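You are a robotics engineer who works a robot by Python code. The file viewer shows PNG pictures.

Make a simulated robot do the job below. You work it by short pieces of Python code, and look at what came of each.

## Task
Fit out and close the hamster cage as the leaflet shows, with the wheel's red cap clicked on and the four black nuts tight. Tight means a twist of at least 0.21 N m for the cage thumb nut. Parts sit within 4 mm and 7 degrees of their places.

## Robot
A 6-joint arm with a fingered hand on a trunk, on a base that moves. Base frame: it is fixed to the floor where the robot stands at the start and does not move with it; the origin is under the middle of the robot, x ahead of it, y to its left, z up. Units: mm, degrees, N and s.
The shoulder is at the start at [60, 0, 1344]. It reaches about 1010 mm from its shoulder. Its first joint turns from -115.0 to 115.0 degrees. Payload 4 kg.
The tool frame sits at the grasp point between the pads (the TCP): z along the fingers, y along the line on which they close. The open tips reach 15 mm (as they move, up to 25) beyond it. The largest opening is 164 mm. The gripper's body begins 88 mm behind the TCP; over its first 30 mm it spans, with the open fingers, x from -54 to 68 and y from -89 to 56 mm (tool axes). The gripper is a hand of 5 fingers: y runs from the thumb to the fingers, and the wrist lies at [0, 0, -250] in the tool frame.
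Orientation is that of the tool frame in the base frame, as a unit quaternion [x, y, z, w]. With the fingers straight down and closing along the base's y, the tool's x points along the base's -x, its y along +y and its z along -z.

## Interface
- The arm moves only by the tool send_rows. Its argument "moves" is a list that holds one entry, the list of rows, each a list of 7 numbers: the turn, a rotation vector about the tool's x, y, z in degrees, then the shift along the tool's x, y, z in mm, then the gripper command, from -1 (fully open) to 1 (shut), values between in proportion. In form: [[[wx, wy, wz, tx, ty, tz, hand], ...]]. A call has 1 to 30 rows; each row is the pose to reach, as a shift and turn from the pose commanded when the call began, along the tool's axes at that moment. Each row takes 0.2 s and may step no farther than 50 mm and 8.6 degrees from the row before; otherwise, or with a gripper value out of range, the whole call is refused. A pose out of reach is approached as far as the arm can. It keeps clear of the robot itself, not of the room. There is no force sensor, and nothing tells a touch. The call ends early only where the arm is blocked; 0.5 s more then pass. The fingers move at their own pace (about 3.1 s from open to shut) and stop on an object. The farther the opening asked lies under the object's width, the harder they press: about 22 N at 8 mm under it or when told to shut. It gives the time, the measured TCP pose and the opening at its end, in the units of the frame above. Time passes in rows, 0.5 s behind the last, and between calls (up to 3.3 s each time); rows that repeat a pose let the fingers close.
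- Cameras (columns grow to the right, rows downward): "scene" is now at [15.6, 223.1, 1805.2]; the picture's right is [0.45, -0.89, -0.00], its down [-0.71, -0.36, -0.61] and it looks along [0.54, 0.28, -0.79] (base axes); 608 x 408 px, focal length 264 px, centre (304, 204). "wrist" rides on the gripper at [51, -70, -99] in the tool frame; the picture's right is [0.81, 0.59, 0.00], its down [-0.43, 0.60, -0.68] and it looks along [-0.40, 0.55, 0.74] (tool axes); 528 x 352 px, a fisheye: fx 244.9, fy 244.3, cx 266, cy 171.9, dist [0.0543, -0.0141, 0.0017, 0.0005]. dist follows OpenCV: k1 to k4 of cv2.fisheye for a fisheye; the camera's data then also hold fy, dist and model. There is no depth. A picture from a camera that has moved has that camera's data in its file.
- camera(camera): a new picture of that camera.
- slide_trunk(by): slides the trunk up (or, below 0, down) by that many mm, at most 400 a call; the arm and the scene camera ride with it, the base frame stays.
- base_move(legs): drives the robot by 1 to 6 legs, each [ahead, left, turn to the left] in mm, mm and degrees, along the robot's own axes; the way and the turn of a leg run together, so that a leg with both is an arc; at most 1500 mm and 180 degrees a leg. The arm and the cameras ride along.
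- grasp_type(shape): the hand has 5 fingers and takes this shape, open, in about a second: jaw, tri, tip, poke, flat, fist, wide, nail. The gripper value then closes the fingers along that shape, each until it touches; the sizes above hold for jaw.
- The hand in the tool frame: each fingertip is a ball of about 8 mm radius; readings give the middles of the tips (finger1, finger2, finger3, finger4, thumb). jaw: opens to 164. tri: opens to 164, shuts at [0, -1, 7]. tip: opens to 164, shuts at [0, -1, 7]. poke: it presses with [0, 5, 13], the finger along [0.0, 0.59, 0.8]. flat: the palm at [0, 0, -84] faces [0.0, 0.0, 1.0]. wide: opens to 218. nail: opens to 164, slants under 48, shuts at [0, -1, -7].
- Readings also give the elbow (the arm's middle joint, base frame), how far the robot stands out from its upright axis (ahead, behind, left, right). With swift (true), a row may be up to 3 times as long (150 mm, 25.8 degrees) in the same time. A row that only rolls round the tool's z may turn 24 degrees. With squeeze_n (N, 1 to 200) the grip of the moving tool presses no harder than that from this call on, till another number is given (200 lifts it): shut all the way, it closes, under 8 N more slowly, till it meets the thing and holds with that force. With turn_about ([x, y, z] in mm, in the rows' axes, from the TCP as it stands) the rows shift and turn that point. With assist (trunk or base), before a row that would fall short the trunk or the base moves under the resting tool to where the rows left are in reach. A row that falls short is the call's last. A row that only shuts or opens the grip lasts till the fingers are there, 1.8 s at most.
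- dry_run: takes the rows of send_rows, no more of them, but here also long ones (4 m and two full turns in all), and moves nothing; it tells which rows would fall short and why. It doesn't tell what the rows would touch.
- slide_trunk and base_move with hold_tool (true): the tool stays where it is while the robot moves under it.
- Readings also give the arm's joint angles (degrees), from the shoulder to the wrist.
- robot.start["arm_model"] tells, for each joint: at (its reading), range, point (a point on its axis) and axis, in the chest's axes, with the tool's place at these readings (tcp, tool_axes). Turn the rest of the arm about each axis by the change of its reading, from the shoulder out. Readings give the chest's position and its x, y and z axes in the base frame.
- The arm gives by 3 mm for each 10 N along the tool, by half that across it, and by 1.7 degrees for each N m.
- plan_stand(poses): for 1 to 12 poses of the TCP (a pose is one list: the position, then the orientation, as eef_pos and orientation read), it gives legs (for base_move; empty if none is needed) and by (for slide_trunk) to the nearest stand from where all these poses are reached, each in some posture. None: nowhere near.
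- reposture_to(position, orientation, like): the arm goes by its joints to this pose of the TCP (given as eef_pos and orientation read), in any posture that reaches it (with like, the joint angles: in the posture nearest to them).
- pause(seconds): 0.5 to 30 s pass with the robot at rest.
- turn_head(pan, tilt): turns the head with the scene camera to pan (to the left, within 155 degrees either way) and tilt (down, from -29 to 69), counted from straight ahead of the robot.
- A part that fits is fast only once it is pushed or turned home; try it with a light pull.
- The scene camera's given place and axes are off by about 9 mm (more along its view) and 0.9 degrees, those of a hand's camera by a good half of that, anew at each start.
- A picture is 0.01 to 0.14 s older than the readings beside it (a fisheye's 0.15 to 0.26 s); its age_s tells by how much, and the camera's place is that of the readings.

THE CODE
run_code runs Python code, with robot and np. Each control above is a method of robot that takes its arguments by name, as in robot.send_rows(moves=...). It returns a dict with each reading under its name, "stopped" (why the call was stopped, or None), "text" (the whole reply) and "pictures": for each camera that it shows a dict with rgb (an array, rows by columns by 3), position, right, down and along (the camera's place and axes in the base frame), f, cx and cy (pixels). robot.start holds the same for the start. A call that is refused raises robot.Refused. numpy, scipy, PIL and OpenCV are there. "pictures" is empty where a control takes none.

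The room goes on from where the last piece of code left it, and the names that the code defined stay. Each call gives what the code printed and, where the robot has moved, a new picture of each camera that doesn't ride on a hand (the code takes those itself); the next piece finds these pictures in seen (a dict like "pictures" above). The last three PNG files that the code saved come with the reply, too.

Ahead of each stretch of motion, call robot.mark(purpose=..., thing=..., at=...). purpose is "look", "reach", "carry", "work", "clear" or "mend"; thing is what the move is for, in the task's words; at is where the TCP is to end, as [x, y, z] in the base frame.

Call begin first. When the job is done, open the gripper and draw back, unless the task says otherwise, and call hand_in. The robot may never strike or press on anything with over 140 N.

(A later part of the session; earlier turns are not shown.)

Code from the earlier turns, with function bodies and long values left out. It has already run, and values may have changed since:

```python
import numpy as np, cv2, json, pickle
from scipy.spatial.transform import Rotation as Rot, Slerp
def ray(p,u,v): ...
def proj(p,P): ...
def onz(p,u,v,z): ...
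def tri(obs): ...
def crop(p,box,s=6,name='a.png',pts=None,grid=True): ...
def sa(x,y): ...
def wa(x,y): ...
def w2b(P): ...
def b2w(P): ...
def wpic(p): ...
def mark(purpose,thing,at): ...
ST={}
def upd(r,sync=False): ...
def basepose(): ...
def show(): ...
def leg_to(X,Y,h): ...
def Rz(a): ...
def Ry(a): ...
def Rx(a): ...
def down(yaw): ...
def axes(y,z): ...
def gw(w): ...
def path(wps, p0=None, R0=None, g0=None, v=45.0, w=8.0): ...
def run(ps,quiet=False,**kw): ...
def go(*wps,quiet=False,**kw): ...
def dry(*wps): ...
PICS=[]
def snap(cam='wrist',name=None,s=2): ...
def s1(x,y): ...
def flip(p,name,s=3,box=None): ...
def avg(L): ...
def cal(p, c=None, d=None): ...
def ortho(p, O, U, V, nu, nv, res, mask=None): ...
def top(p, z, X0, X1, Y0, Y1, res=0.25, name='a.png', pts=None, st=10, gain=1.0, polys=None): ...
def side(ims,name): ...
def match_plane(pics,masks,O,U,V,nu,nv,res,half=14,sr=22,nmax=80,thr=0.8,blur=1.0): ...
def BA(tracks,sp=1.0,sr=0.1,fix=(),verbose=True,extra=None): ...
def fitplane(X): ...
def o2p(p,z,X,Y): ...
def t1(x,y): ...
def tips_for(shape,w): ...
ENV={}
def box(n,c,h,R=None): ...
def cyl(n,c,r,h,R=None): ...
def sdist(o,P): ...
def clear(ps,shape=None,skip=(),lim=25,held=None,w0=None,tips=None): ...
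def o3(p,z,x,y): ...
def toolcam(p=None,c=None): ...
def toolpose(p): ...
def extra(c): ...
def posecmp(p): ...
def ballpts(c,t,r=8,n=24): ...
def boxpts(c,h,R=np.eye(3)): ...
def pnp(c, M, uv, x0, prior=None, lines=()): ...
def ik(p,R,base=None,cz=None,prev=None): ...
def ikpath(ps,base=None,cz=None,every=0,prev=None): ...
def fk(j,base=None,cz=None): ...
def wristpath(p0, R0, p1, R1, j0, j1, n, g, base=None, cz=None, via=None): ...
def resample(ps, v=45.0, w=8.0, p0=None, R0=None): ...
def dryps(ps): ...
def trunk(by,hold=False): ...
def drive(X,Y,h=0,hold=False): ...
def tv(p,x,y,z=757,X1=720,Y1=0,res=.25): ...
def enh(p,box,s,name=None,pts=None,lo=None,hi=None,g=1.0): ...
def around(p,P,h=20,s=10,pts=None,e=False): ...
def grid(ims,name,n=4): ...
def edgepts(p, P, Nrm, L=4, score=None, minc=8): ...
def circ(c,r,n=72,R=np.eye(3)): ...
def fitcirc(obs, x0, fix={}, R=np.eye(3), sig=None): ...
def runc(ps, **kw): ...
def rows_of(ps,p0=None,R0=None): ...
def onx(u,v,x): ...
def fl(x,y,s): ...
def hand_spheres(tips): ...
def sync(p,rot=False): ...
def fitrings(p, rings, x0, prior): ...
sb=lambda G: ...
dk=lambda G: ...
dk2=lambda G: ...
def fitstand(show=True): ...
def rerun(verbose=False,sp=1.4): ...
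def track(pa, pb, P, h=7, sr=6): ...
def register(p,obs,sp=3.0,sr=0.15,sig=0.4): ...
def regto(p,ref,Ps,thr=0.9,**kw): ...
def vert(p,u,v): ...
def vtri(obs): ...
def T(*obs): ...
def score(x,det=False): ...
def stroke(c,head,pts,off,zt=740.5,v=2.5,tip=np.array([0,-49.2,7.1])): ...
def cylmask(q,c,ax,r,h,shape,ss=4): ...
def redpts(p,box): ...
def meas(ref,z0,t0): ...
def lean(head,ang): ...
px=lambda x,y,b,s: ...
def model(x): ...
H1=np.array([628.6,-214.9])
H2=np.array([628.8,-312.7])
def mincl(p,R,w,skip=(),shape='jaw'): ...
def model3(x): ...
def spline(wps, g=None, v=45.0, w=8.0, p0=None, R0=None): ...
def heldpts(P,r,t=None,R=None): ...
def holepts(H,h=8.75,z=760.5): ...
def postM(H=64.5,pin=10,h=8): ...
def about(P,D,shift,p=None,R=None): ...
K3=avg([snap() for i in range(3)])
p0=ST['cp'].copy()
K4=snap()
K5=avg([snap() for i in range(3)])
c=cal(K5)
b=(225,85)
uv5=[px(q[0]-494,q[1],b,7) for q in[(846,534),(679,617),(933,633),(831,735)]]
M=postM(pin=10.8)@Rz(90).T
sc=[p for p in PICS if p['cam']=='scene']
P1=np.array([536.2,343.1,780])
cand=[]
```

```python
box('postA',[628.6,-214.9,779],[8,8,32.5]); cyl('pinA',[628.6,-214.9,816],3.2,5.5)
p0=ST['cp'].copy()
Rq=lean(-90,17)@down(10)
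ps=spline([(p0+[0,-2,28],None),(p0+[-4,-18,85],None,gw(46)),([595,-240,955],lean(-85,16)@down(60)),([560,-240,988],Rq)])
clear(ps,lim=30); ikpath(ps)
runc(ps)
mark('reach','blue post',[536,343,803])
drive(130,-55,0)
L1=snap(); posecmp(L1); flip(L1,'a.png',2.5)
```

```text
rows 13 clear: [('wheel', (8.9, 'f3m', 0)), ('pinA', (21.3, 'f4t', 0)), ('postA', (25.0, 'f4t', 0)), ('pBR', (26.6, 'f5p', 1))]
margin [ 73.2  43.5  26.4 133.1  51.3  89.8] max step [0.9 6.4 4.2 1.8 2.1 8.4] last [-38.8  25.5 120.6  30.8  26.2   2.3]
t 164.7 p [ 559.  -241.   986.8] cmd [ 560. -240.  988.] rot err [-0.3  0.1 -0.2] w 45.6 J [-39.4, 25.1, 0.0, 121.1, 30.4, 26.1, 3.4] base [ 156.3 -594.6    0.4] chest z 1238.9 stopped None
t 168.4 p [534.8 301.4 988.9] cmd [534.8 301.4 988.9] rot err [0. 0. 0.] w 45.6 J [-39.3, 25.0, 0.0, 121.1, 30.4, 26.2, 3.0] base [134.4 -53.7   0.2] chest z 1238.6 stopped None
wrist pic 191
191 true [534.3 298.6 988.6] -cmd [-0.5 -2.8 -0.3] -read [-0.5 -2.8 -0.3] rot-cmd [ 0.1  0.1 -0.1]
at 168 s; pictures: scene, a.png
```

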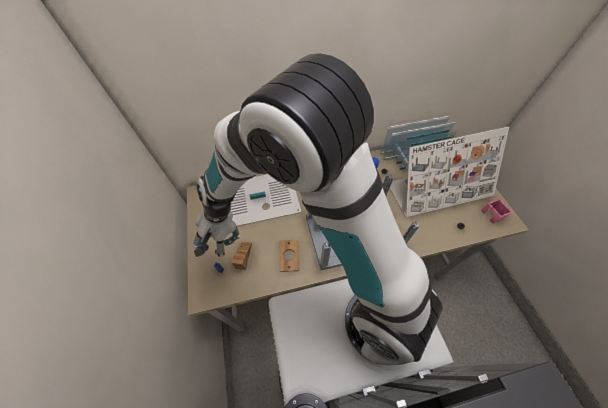

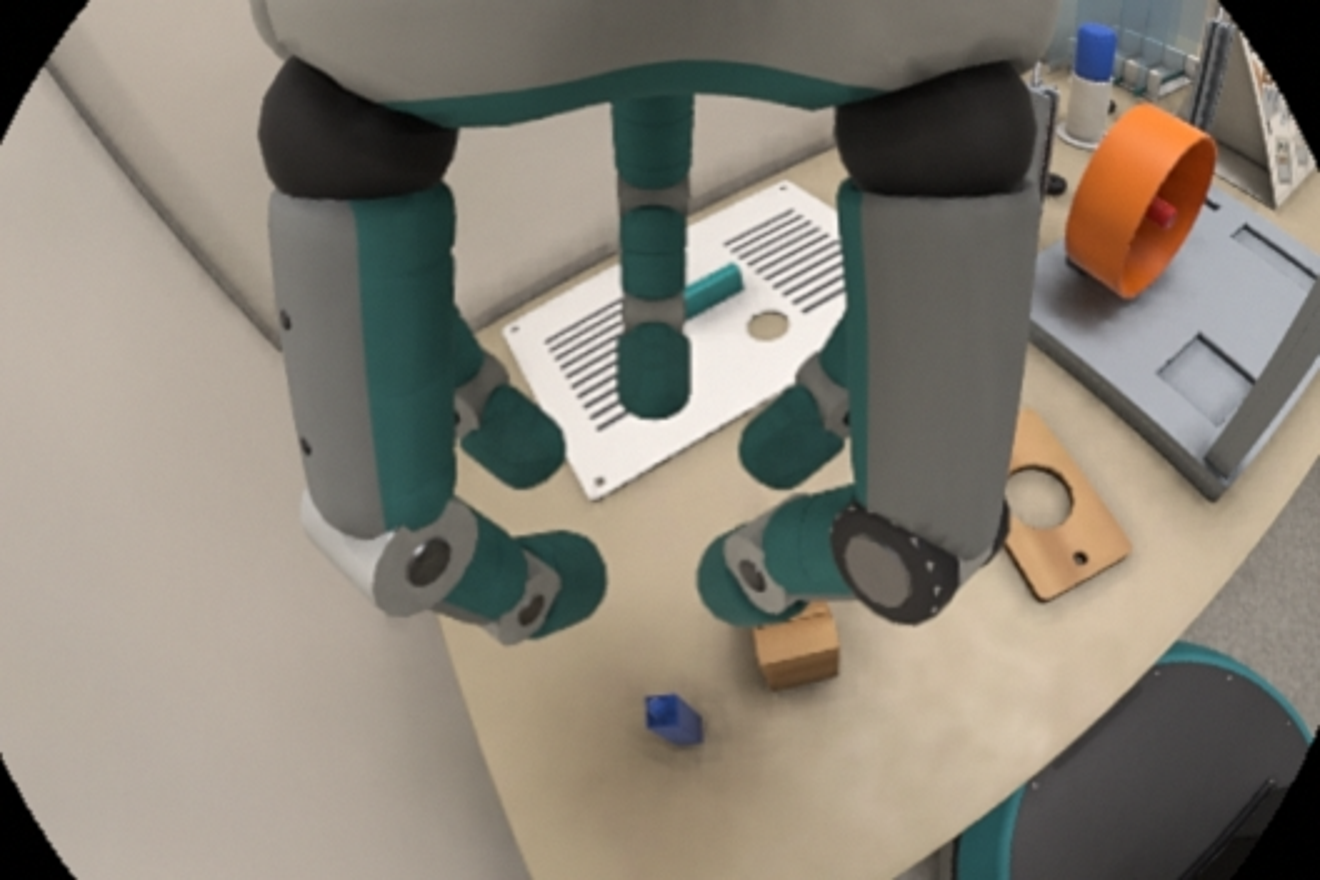

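```python
L1a=avg([snap() for i in range(5)]); posecmp(L1a)
side([enh(L1a,(238,45,278,85),18),top(L1a,805,515,560,320,365,0.0625,None,st=5)],'a.png')
top(L1a,740.5,440,700,0,400,0.4,'b.png',st=20);
```

```text
wrist pic 192
wrist pic 193
wrist pic 194
wrist pic 195
wrist pic 196
192 true [534.3 298.6 988.6] -cmd [-0.5 -2.8 -0.3] -read [-0.5 -2.8 -0.3] rot-cmd [ 0.1  0.1 -0.1]
at 168 s; pictures: a.png, b.png
```

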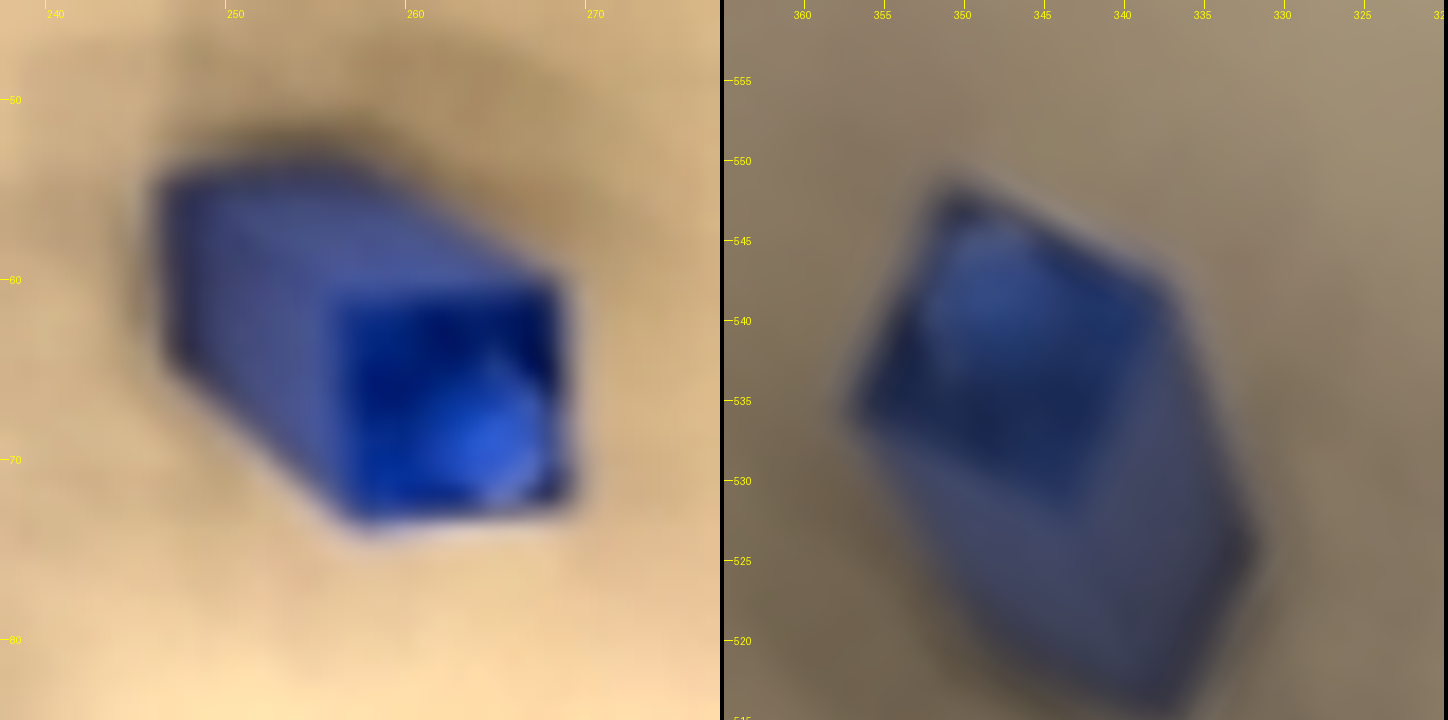

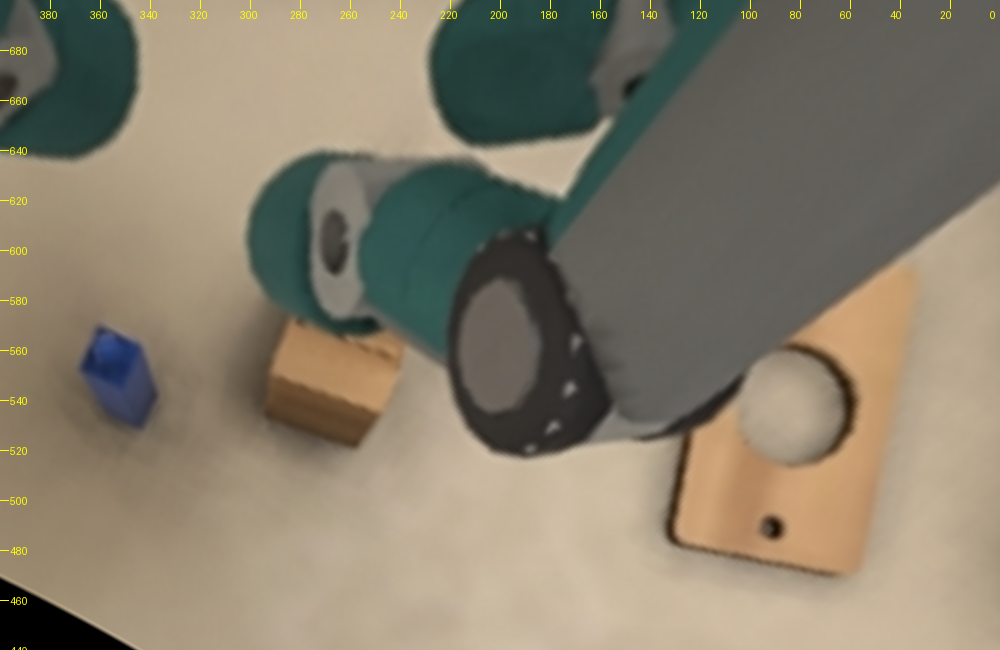

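```python
box('stairs',[583,252,768],[57,22,28],Rz(-22)); box('post1',[538.3,347.2,773],[8,8,32.5],Rz(-25))
Rg=lean(-112,17.5)@down(-25); tipc=np.array([538.3,347.2,796.0]); pg=tipc-Rg[:,2]*7+Rg[:,1]*1.2-np.array([-0.5,-2,-0.3])
ps=spline([(pg+[-6,-14,75],lean(-108,17.5)@down(-18)),(pg+[-2,-5,32],Rg),(pg,Rg)],v=40); ps+=[ps[-1]]
clear(ps,lim=30); ikpath(ps)
Rp=Rz(-65)@Rg; print(mincl(np.array([*H2,802.5])-Rp[:,2]*7,Rp,27), mincl(np.array([*H2,802.5])-Rp[:,2]*7,lean(3,4)@Rp,27))
runc(ps)
L2=avg([snap() for i in range(3)]); posecmp(L2)
M=postM(pin=10.8)
crop(L2,(215,74,325,214),7,'b.png',pts=proj(cal(L2),M@Rz(-25).T+[538.3,347.2,740.5]))
```

```text
rows 7 clear: [('post1', (9.4, 'f4t', 5)), ('stairs', (12.7, 'f3m', 5))]
margin [ 66.1  47.1  26.5  74.9  59.5 155. ] max step [ 1.3  5.7  3.6 18.1  4.5 17.4] last [-45.9  53.5 110.1  89.1   6.4 -17. ]
(7.5, 'pBR', 'f2m') (4.8, 'pBR', 'f2m')
t 170.2 p [536.2 346.1 800.9] cmd [539.1 346.7 803. ] rot err [ 0.1  0.1 -0. ] w 45.6 J [-45.8, 53.3, 0.0, 110.6, 92.5, 6.6, -20.4] base [134.3 -53.8   0.2] chest z 1239.6 stopped None
wrist pic 197
wrist pic 198
wrist pic 199
197 true [536.2 344.9 800.5] -cmd [-2.9 -1.8 -2.5] -read [ 0.  -1.1 -0.4] rot-cmd [ 0.1  0.1 -0. ]
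at 170 s; pictures: scene, b.png
```

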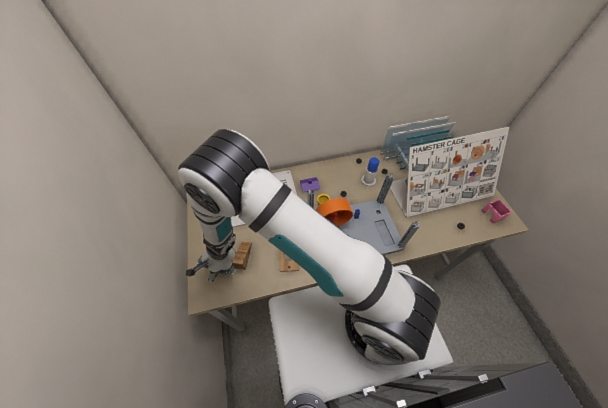

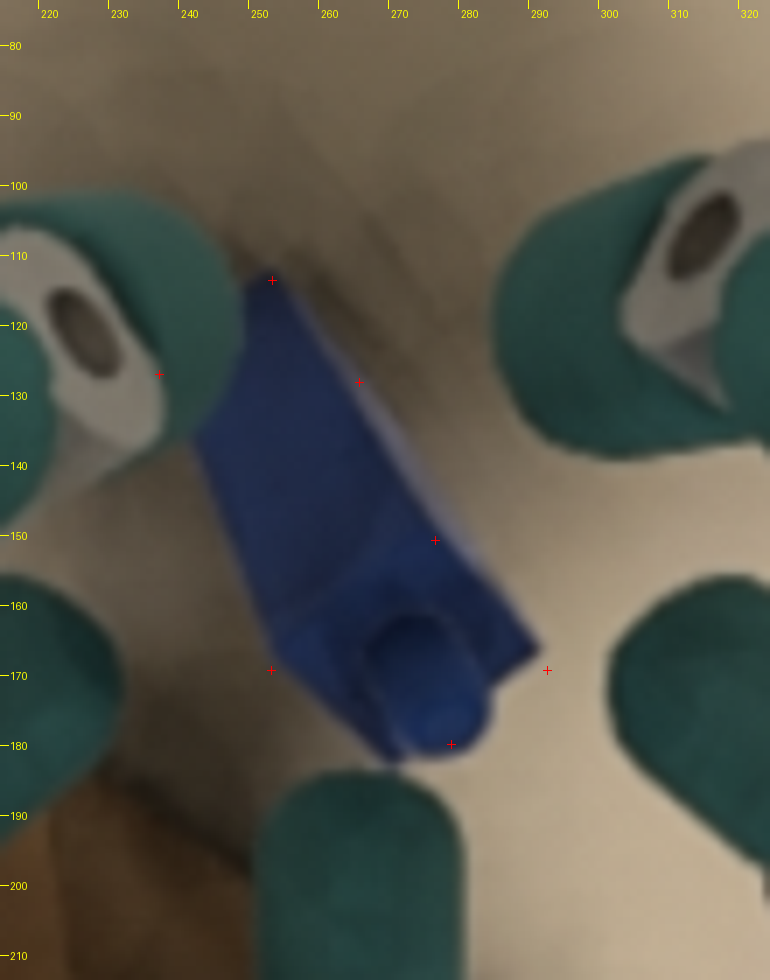

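```python
b=(215,74); c=cal(L2)
uv=[px(*q,b,7) for q in[(272,266),(272,648),(544,649),(392,768),(447,726)]]
Mm=np.array([[-8,8,0],[-8,-8,64.5],[8,8,64.5],[8,-8,64.5],[0,0,75.3]])@Rz(-25).T
Rk,tk=pnp(c,Mm,uv,[0,0,0,538,347,740.5],prior=[.1,.1,4,9,9,1])
t,R=toolpose(L2); e=R.T@(tk+[0,0,55.5]-t); print('post in tool',e)
sh=R@(e-np.array([0,-1.3,7])); print(sh)
```

```text
pose [  0.01  -0.01  -0.06 537.64 348.54 739.78] +- [0.1  0.1  0.82 0.4  0.33 0.73] res [-0.1 -0.1 -0.4  0.2  0.3  0.1 -0.2  0.4  0.3 -0.5  0.  -0.  -0.  -0.   0.1 -0.4]
post in tool [ 2.1 -0.1  6.1]
[1.8 1.1 1.4]
at 170 s; pictures: none, as the robot has not moved
```

```python
go({'p':ST['cp']+[1.8,1.1,1.0],'g':1.0,'hold':2},squeeze_n=8)
print(ST['r']['fingertips'])
L3=snap(); posecmp(L3)
crop(L3,(215,74,325,214),7,'b.png',pts=proj(cal(L3),Mm+tk))
```

```text
t 171.3 p [538.  347.4 802.1] cmd [540.9 347.8 804. ] rot err [ 0.1  0.1 -0. ] w 18.2 J [-45.8, 53.3, 0.0, 110.2, 89.4, 6.7, -17.2] base [134.3 -53.8   0.2] chest z 1239.6 stopped None
[[16.8, -5.2, 6.8], [11.5, 15.4, 6.5], [-11.1, 15.9, 5.6], [-15.2, -4.6, 7.2], [-0.1, -16.5, 7.3]]
wrist pic 200
200 true [538.6 347.  802.1] -cmd [-2.4 -0.8 -1.9] -read [ 0.6 -0.4 -0. ] rot-cmd [ 0.1  0.1 -0.1]
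at 171 s; pictures: scene, b.png
```

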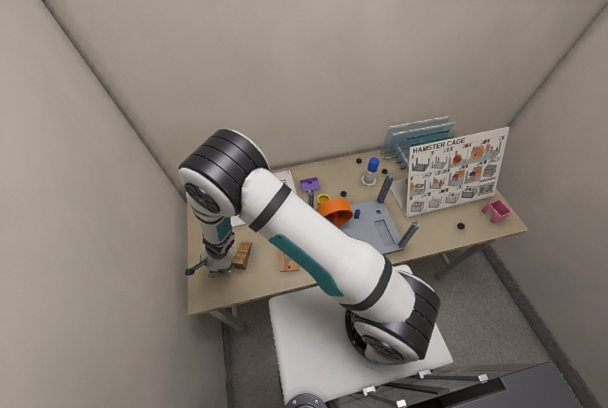

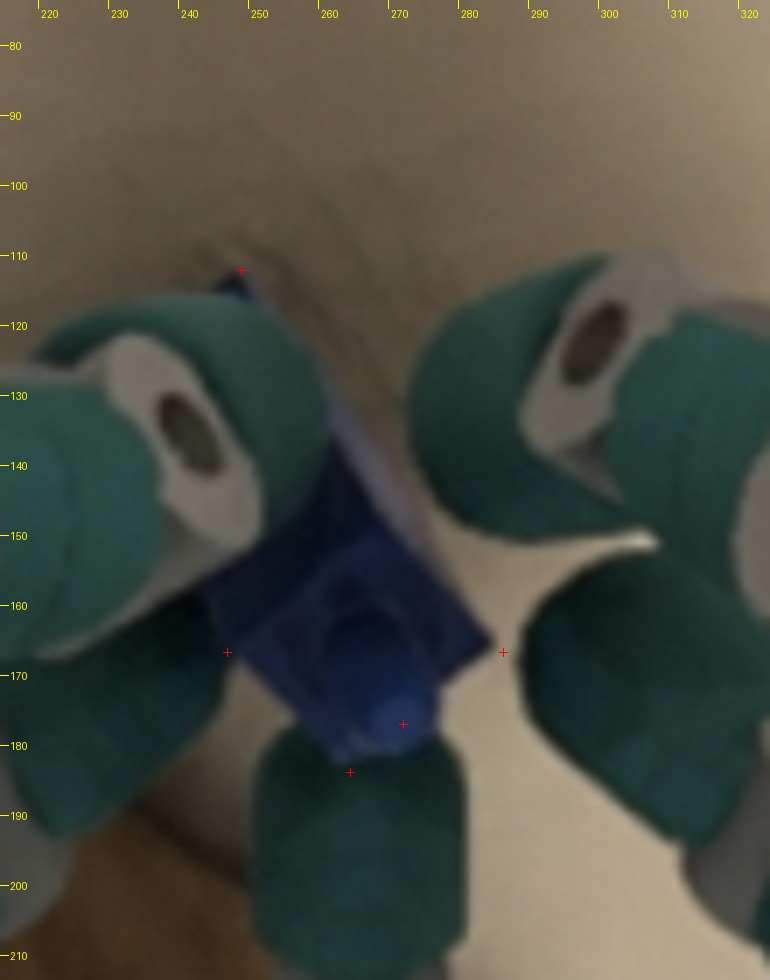

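```python
del ENV['post1']
t,R=toolpose(L3); foot=np.array([537.9,348.3,740.3])
held=heldpts([foot+[0,0,z] for z in np.arange(8,66,10)],11,t,R)
Rp=Rz(-64.7)@Rg; off=Rz(-64.7)@(t-foot); pa=np.array([*H2,760.5+20])+off+[1,1,1.5]
p0=ST['cp'].copy()
ps=[(p0,Rg,1.0)]+spline([(p0+[0,0,45],Rg),([545,270,920],None),([560,100,990],Rz(-18)@Rg),([585,-100,1003],Rz(-42)@Rg),([605,-250,975],Rz(-60)@Rg),(pa+[-14,0,65],Rp),(pa,Rp)])
ps+=[ps[-1]]
clear(ps,held=held,tips=tips_for('jaw',14),lim=30); ikpath(ps)
mark('carry','blue post',pa-[0,0,34])
runc(ps)
M1=avg([snap() for i in range(4)]); posecmp(M1); print(ST['r']['fingertips'])
flip(M1,'a.png',2.5)
enh(M1,(215,74,305,194),9,'b.png',pts=proj(cal(M1),holepts(H2,9.6)))
```

```text
rows 22 clear: [('table', (-0.8, 'held', 0)), ('pBR', (6.2, 'f2p', 20)), ('floor', (20.0, 'held', 21)), ('stairs', (20.7, 'f3m', 0)), ('wheel', (28.9, 'held', 13))]
margin [ 66.1  28.2   4.3  77.3  62.  149.6] max step [ 6.7  6.9  5.2 26.8  2.7 27. ] last [ 36.4  46.7 115.1  68.   11.9 -12.7]
t 176.8 p [ 627.4 -315.6  842. ] cmd [ 628.9 -312.8  843.8] rot err [-0.1  0.   0.2] w 13.2 J [36.8, 46.6, 0.0, 115.2, 68.5, 12.0, -13.7] base [134.3 -53.8   0.2] chest z 1239.0 stopped None
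wrist pic 201
wrist pic 202
wrist pic 203
wrist pic 204
201 true [ 627.1 -317.3  841.7] -cmd [-1.8 -4.5 -2.1] -read [-0.3 -1.7 -0.3] rot-cmd [-0.   0.   0.2]
[[13.8, -4.4, 6.6], [9.0, 12.2, 6.3], [-9.9, 11.4, 6.0], [-12.5, -3.7, 6.9], [0.5, -14.5, 6.8]]
at 177 s; pictures: scene, a.png, b.png
```

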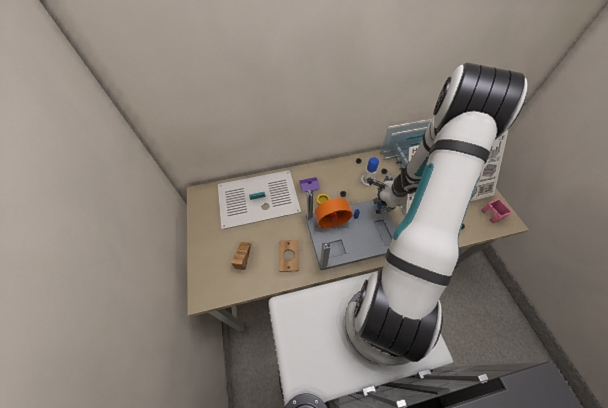

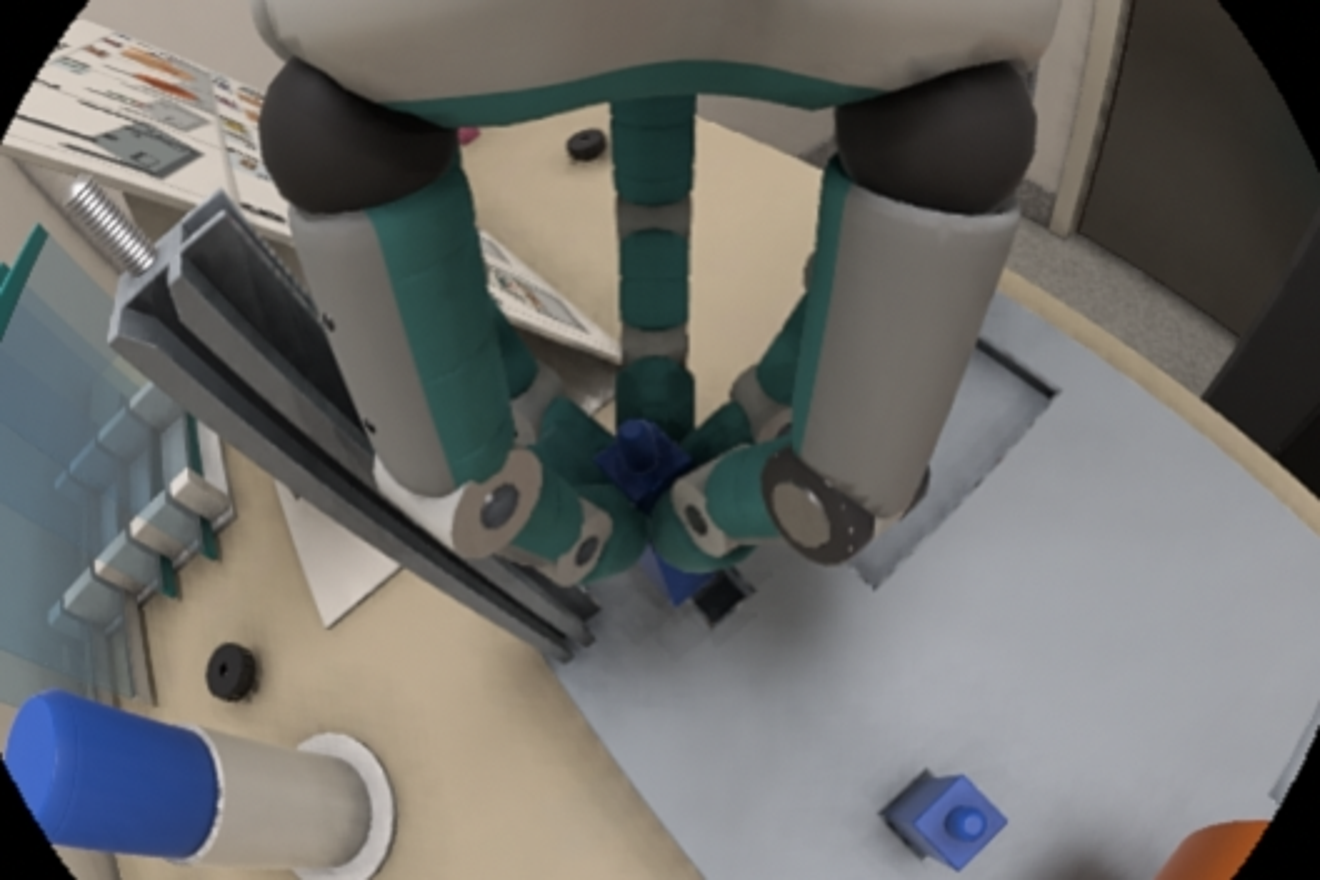

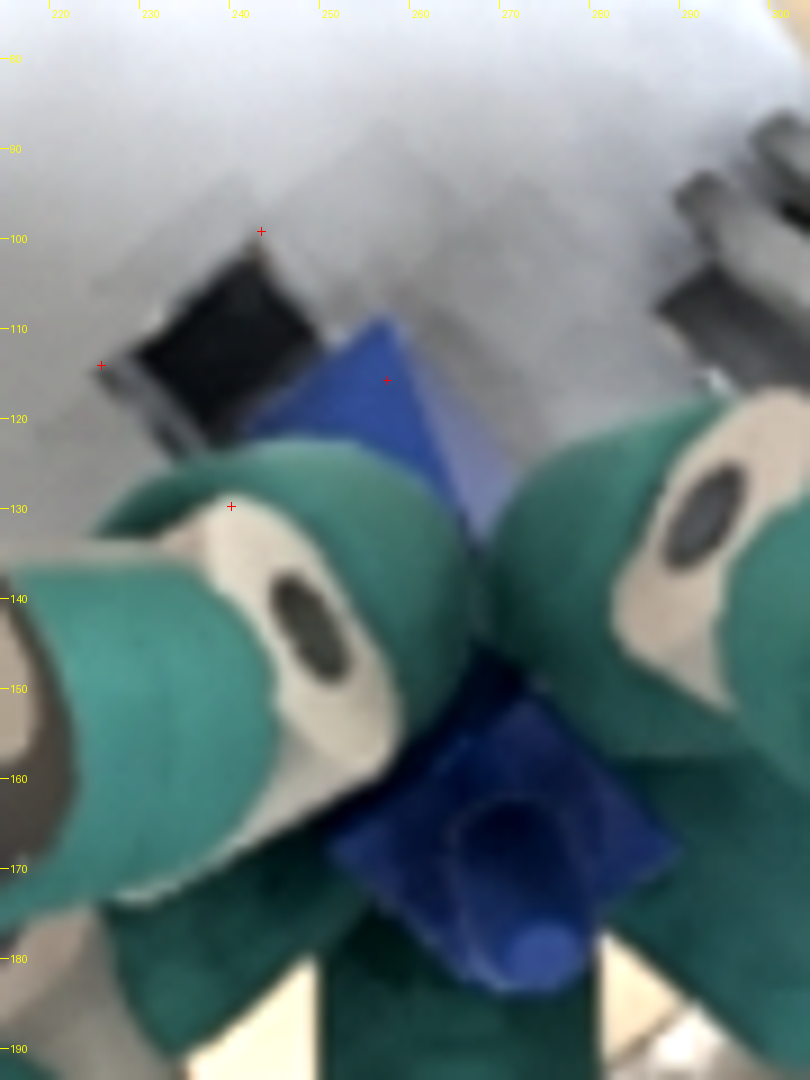

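```python
b=(215,74); c=cal(M1); t,R=toolpose(M1)
uv=[px(*q,b,9) for q in[(385,310),(528,700),(325,850),(687,850),(547,956)]]
M=postM(pin=10.8)@Rz(-90).T
Rk,tk=pnp(c,M[[0,3,4,5,6]],uv,[0,0,0,629,-315,780.],prior=[20,20,9,19,19,1.5],lines=[(M[0],M[1],[px(240,425,b,9),px(310,368,b,9)]),(M[0],M[3],[px(447,470,b,9)]),(M[2],M[5],[px(518,465,b,9)])])
print('grip in tool',R.T@(tk+Rk@[0,0,55.5]-t))
for q in[(255,236),(92,372)]: print(onz(c,*px(*q,b,9),760.5))
side([top(M1,760.5,605,655,-340,-290,0.1,None,pts=holepts(H2,9.6)),top(M1,760.5,605,655,-240,-190,0.1,None,pts=holepts(H1,9.6)),top(M1,760.5,565,615,-300,-260,0.1,None,pts=[[590.7,-277]])],'a.png')
```

```text
pose [   0.61   -5.71    3.22  635.54 -317.39  779.62] +- [0.36 0.31 0.78 0.28 0.46 1.07] res [-0.1 -0.4  0.4 -0.6  0.3  0.4 -0.2  0.1 -0.4  0.2  0.3  0.1 -0.  -0.2  0.  -0.1  0.2  0.2 -0.1 -0.1]
grip in tool [0.7 0.9 7.4]
[ 637.7 -303.   760.5]
[ 618.1 -303.1  760.5]
at 177 s; pictures: a.png
```

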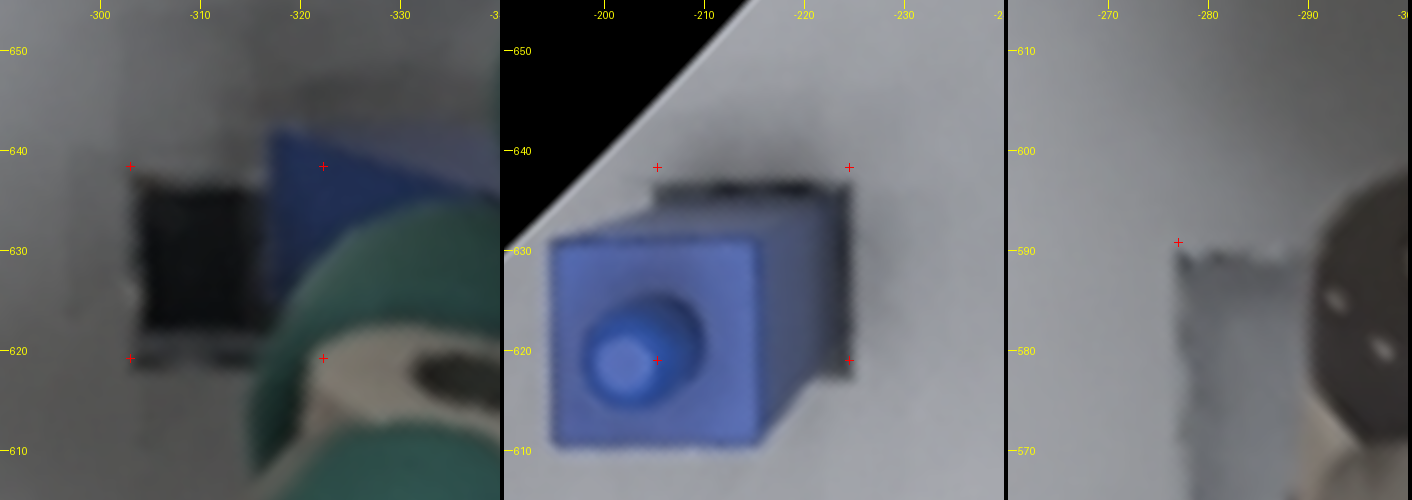

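```python
footc=ST['cp']+(tk-t); ft=R.T@(tk-t); Rt=R.T@Rk
p1,R1=about(footc,Ry(4.0)@Rx(-0.5)@Rz(-3.0),[-7.6,4.5,-15.3])
tp=np.array(ST['r']['fingertips']); e=t-ST['cp']+[0.9,0.2,0]
clear([(p1+e,R1,1),(p1+e+[1,0,-18],R1,1)],tips=tips_for('jaw',27))
go({'p':p1+[0,0,6],'R':R1,'n':1},{'p':p1,'hold':1})
M2=avg([snap() for i in range(4)]); posecmp(M2)
c=cal(M2); t2,R2_=toolpose(M2); foot=t2+R2_@ft; print('foot',foot,np.degrees(Rot.from_matrix(R2_@Rt).as_rotvec()))
enh(M2,(225,84,295,194),9,'b.png',pts=proj(c,np.vstack([holepts([627.9,-312.9],9.8),M[[0,3,4,5,6]]@(R2_@Rt).T+foot])))
```

```text
rows 2 clear: [('pBR', (7.4, 'f2m', 1))]
t 177.8 p [ 623.8 -307.5  826.2] cmd [ 625.7 -307.4  828.9] rot err [0.3 0.1 0. ] w 13.4 J [34.5, 48.5, 0.0, 114.0, 50.8, 9.7, 8.8] base [134.3 -53.8   0.2] chest z 1239.1 stopped None
wrist pic 205
wrist pic 206
wrist pic 207
wrist pic 208
205 true [ 623.5 -309.3  825.6] -cmd [-2.2 -1.9 -3.2] -read [-0.4 -1.7 -0.6] rot-cmd [ 0.3 -0.1 -0. ]
foot [ 627.6 -309.9  763.2] [ 0.3 -1.8  0. ]
at 178 s; pictures: scene, b.png
```

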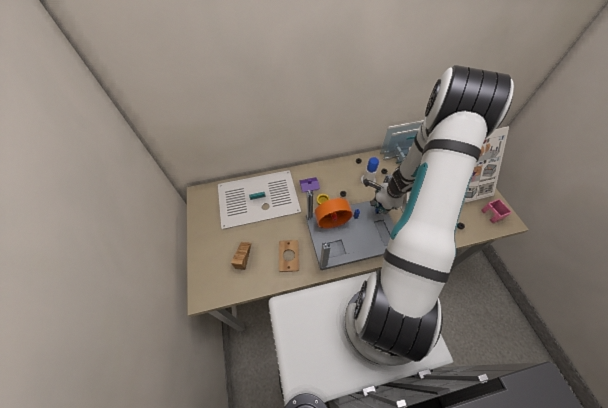

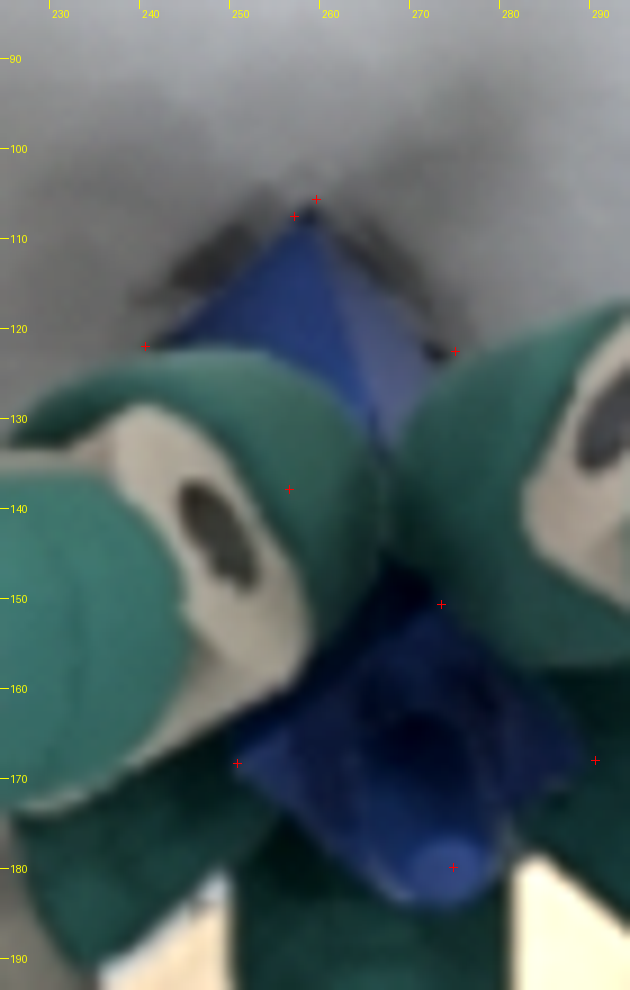

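```python
p0=ST['cp'].copy()
go({'p':p0+[-0.5,-2.3,0]},{'p':p0+[-0.5,-2.3,-8],'v':4,'hold':1})
M3=avg([snap() for i in range(3)]); posecmp(M3)
c=cal(M3); t2,R2_=toolpose(M3); foot=t2+R2_@ft; print('foot',foot,np.degrees(Rot.from_matrix(R2_@Rt).as_rotvec()))
enh(M3,(225,84,295,194),9,'b.png',pts=proj(c,np.vstack([holepts([627.9,-312.9],9.8),M[[0,3,4,5,6]]@(R2_@Rt).T+foot])))
```

```text
t 178.8 p [ 623.7 -309.4  818.1] cmd [ 625.2 -309.7  820.9] rot err [ 0.1 -0.1  0. ] w 13.0 J [34.6, 49.7, 0.0, 113.3, 53.7, 9.3, 5.8] base [134.3 -53.8   0.2] chest z 1239.1 stopped None
wrist pic 209
wrist pic 210
wrist pic 211
209 true [ 622.5 -310.8  818.6] -cmd [-2.7 -1.2 -2.3] -read [-1.3 -1.4  0.5] rot-cmd [ 0.2 -0.   0. ]
foot [ 626.5 -311.6  756.2] [ 0.2 -1.7  0.1]
at 179 s; pictures: scene, b.png
```

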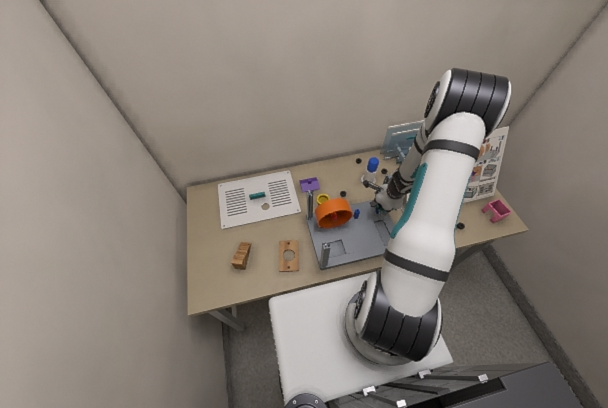

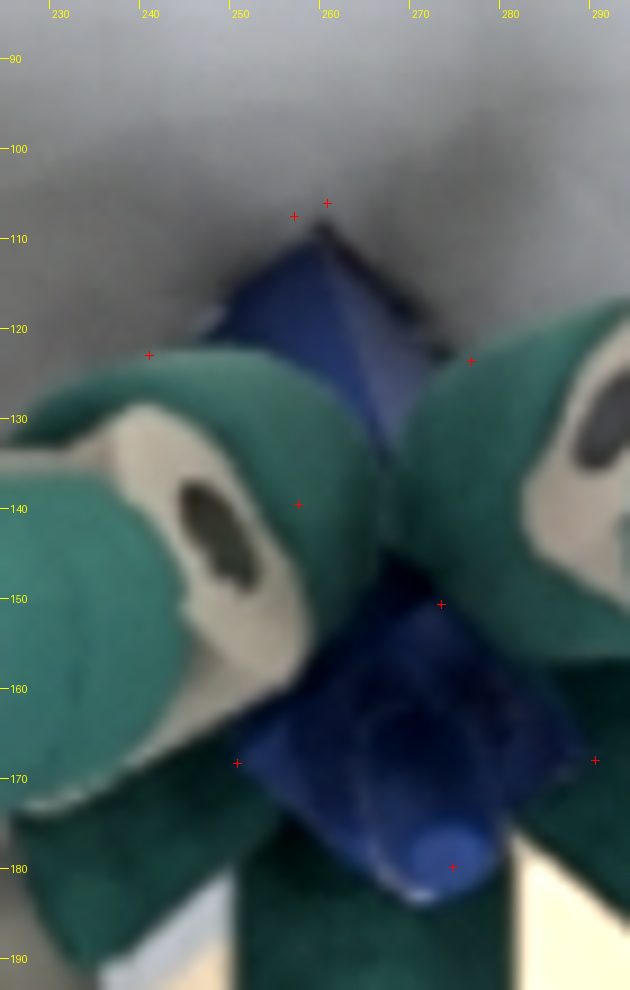

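```python
p0=ST['cp'].copy()
go({'p':p0+[0.6,-0.9,-10.5],'v':3.6,'hold':1})
M4=snap(); posecmp(M4)
mark('clear','blue post',p0+[-40,30,150])
go({'g':gw(29)})
M5=avg([snap() for i in range(3)]); posecmp(M5)
side([enh(M4,(225,85,295,205),7),enh(M5,(225,85,295,205),7)],'a.png')
cand=[]
for p in PICS:
    if p['cam']!='wrist': continue
    u,v=proj(cal(p),[537,85,746]); d=np.linalg.norm(p['position']-[537,85,746])
    if 0<u<528 and 0<v<352: cand.append((round(d),p['id'],round(u),round(v)))
print(sorted(cand)[:60])
```

```text
t 179.7 p [ 623.5 -310.9  807.3] cmd [ 625.8 -310.6  810.4] rot err [0.3 0.1 0. ] w 12.9 J [34.7, 51.3, 0.0, 112.4, 57.0, 8.9, 2.4] base [134.3 -53.8   0.2] chest z 1239.1 stopped None
wrist pic 212
212 true [ 624.2 -311.9  808.3] -cmd [-1.6 -1.3 -2.1] -read [ 0.7 -1.   1. ] rot-cmd [ 0.2 -0.2 -0.1]
t 181.1 p [ 623.6 -310.7  807.5] cmd [ 625.8 -310.6  810.4] rot err [ 0.3 -0.   0. ] w 27.9 J [34.7, 51.3, 0.0, 112.4, 57.1, 9.0, 2.2] base [134.3 -53.8   0.2] chest z 1239.1 stopped None
wrist pic 213
wrist pic 214
wrist pic 215
213 true [ 624.3 -311.7  808.4] -cmd [-1.5 -1.1 -2. ] -read [ 0.7 -1.   0.9] rot-cmd [ 0.2 -0.2 -0. ]
[(295, 94, 174, 349), (295, 95, 174, 349), (295, 96, 174, 349), (298, 142, 176, 334), (298, 143, 177, 333), (298, 156, 177, 333), (298, 157, 178, 334), (299, 92, 176, 328), (299, 93, 176, 328), (299, 146, 176, 338), (299, 147, 178, 337), (300, 88, 178, 321), (300, 89, 178, 321), (300, 90, 178, 321), (300, 91, 177, 320), (300, 136, 175, 323), (300, 137, 175, 323), (300, 138, 175, 323), (300, 148, 177, 328), (300, 149, 178, 328), (300, 158, 176, 332), (300, 159, 176, 333), (301, 85, 179, 312), (301, 86, 179, 312), (301, 87, 179, 312), (301, 97, 178, 315), (301, 98, 178, 315), (301, 99, 178, 315), (301, 144, 176, 336), (301, 145, 178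, 336), (301, 152, 178, 340), (301, 153, 179, 339), (301, 154, 176, 340), (301, 155, 179, 340), (302, 139, 177, 326), (302, 140, 177, 326), (302, 141, 177, 326), (302, 150, 178, 322), (302, 151, 179, 322), (305, 133, 182, 301), (305, 134, 182, 301), (305, 135, 182, 301), (322, 62, 192, 347), (322, 63, 192, 347), (322, 64, 192, 347), (322, 65, 192, 347), (328, 82, 203, 315), (328, 83, 203, 315), (328, 84, 203, 315), (352, 197, 168, 308), (352, 198, 168, 308), (352, 199, 168, 308), (354, 200, 166, 308), (361, 160, 225, 318), (379, 66, 225, 320), (379, 67, 225, 320), (379, 68, 225, 320), (379, 69, 225, 320), (421, 191, 112, 153), (421, 192, 112, 153)]
at 181 s; pictures: scene, a.png
```

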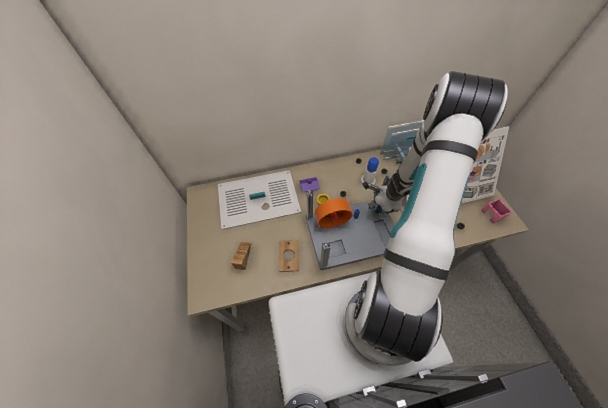

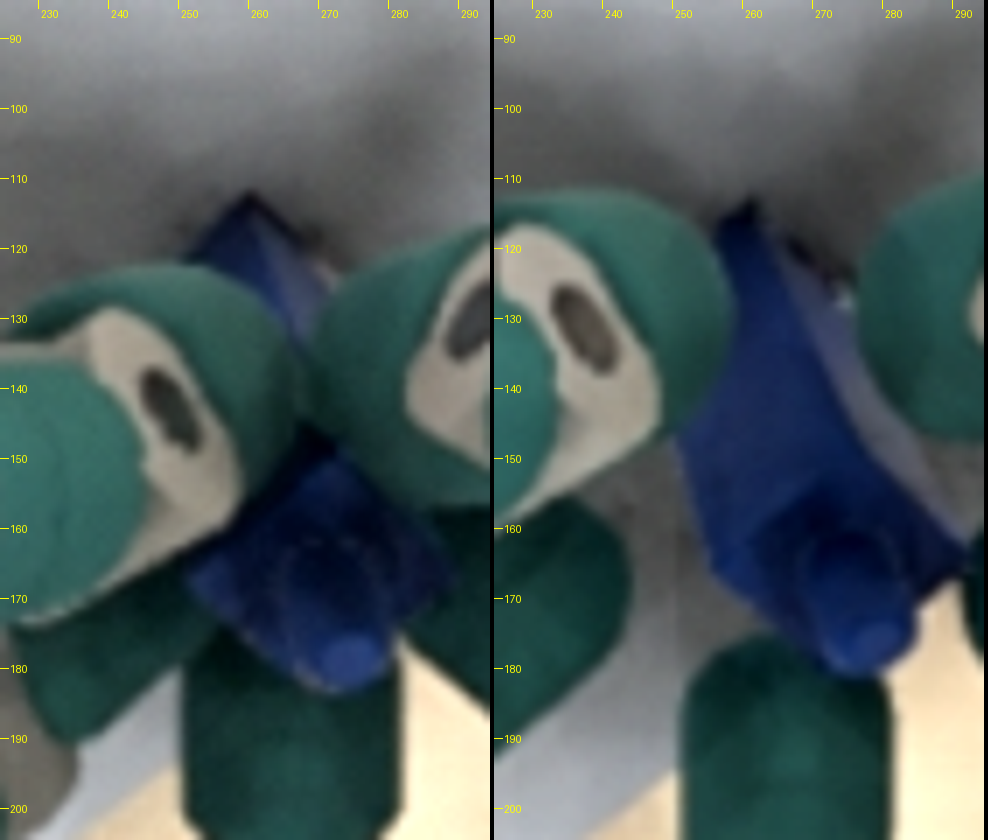

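```python
c=cal(M5); b=(225,85)
uv5=[px(q[0]-494,q[1],b,7) for q in[(712,573),(968,555),(877,640)]]
M=postM(pin=10.8)@Rz(-90).T
pnp(c,M[4:],uv5,[0,0,0,628,-312,747.],prior=[.3,.3,2,1,1,9])
ims=[top(p,746,460,615,15,150,0.3,None,st=20) for p in(PICS[85],PICS[133],L2,PICS[160])]
grid(ims,'a.png',2)
side([top(M1,760.5,650,700,-360,-310,0.1,None),enh(M1,(420,225,520,300),7)],'b.png')
```

```text
pose [   0.31    0.12    1.99  628.16 -314.03  742.99] +- [0.29 0.28 1.04 0.43 0.78 1.18] res [-1.  -0.4  1.2  0.3 -0.3 -0.1  0.5  0.2  0.5  0.1 -1.  -0.2]
at 181 s; pictures: a.png, b.png
```

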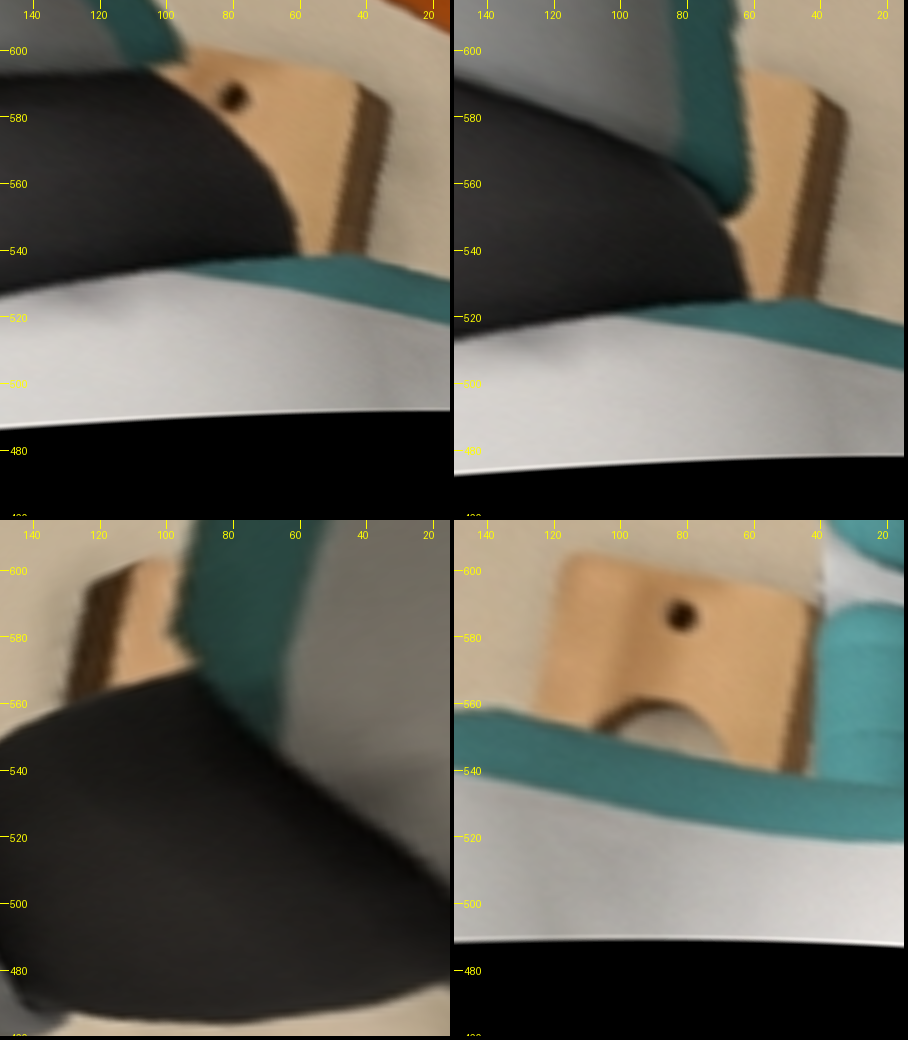

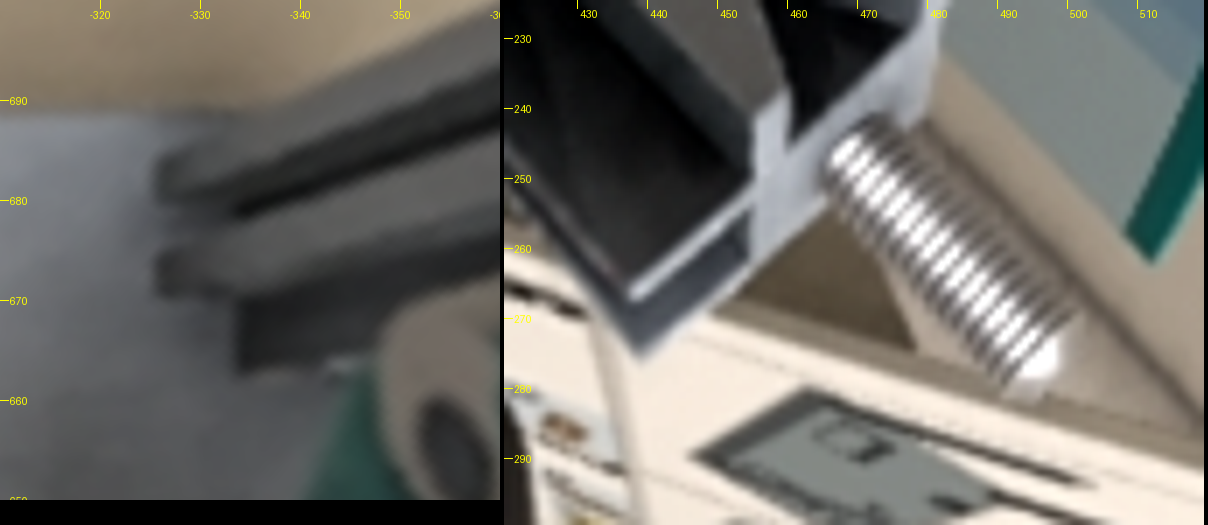

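```python
box('postB',[628.8,-312.7,779],[8,8,32.5]); cyl('pinB',[628.8,-312.7,816],3.2,5.5)
box('pBR',[678,-337,840],[8,12,100]); box('pBR2',[674,-341,840],[12,8,100])
p0=ST['cp'].copy(); R0=ST['cR'].copy()
Rs=down(-8)
ps=spline([(p0+[-3,0,28],None),(p0+[-22,6,90],None,gw(100)),([580,-230,965],lean(180,8)@down(-72),gw(152)),([570,-40,975],down(-38)),([545,70,930],down(-12)),([537,85,850],Rs)]); ps+=[ps[-1]]
clear(ps,lim=30); ikpath(ps)
runc(ps[:4]); mark('reach','shelf',[537,85,756]); run(ps[4:])
N1=avg([snap() for i in range(4)]); posecmp(N1)
flip(N1,'a.png',2.5); top(N1,747,460,615,15,150,0.15,'b.png',st=10);
```

```text
rows 16 clear: [('pBR2', (10.9, 'f2m', 0)), ('pFL2', (17.0, 'f4t', 12)), ('pBR', (18.5, 'f2p', 0)), ('pinB', (24.6, 'f2t', 0)), ('pFL', (25.3, 'f4t', 12)), ('postB', (27.2, 'f3t', 0))]
margin [ 76.6  36.4  13.4 121.9  52.6 132. ] max step [ 6.7  7.3  4.5 10.5  5.3  6.9] last [-21.8  39.2 129.5   0.   11.3  30. ]
t 182.5 p [ 584.2 -262.1  948.9] cmd [ 586.1 -262.7  951.2] rot err [ 0.2  0.  -0.1] w 79.3 J [31.2, 25.8, 0.0, 127.5, 16.5, 19.0, 33.4] base [134.3 -53.8   0.2] chest z 1239.0 stopped None
t 186.2 p [537.3  87.5 849.5] cmd [537.  85. 850.] rot err [ 0.1 -0.1 -0.1] w 150.9 J [-21.8, 39.0, 0.0, 129.7, 0.9, 11.1, 29.2] base [134.3 -53.8   0.2] chest z 1239.6 stopped None
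wrist pic 216
wrist pic 217
wrist pic 218
wrist pic 219
216 true [537.2  86.8 849.4] -cmd [ 0.2  1.8 -0.6] -read [-0.1 -0.6 -0.1] rot-cmd [ 0.3  0.  -0.1]
at 186 s; pictures: scene, a.png, b.png
```

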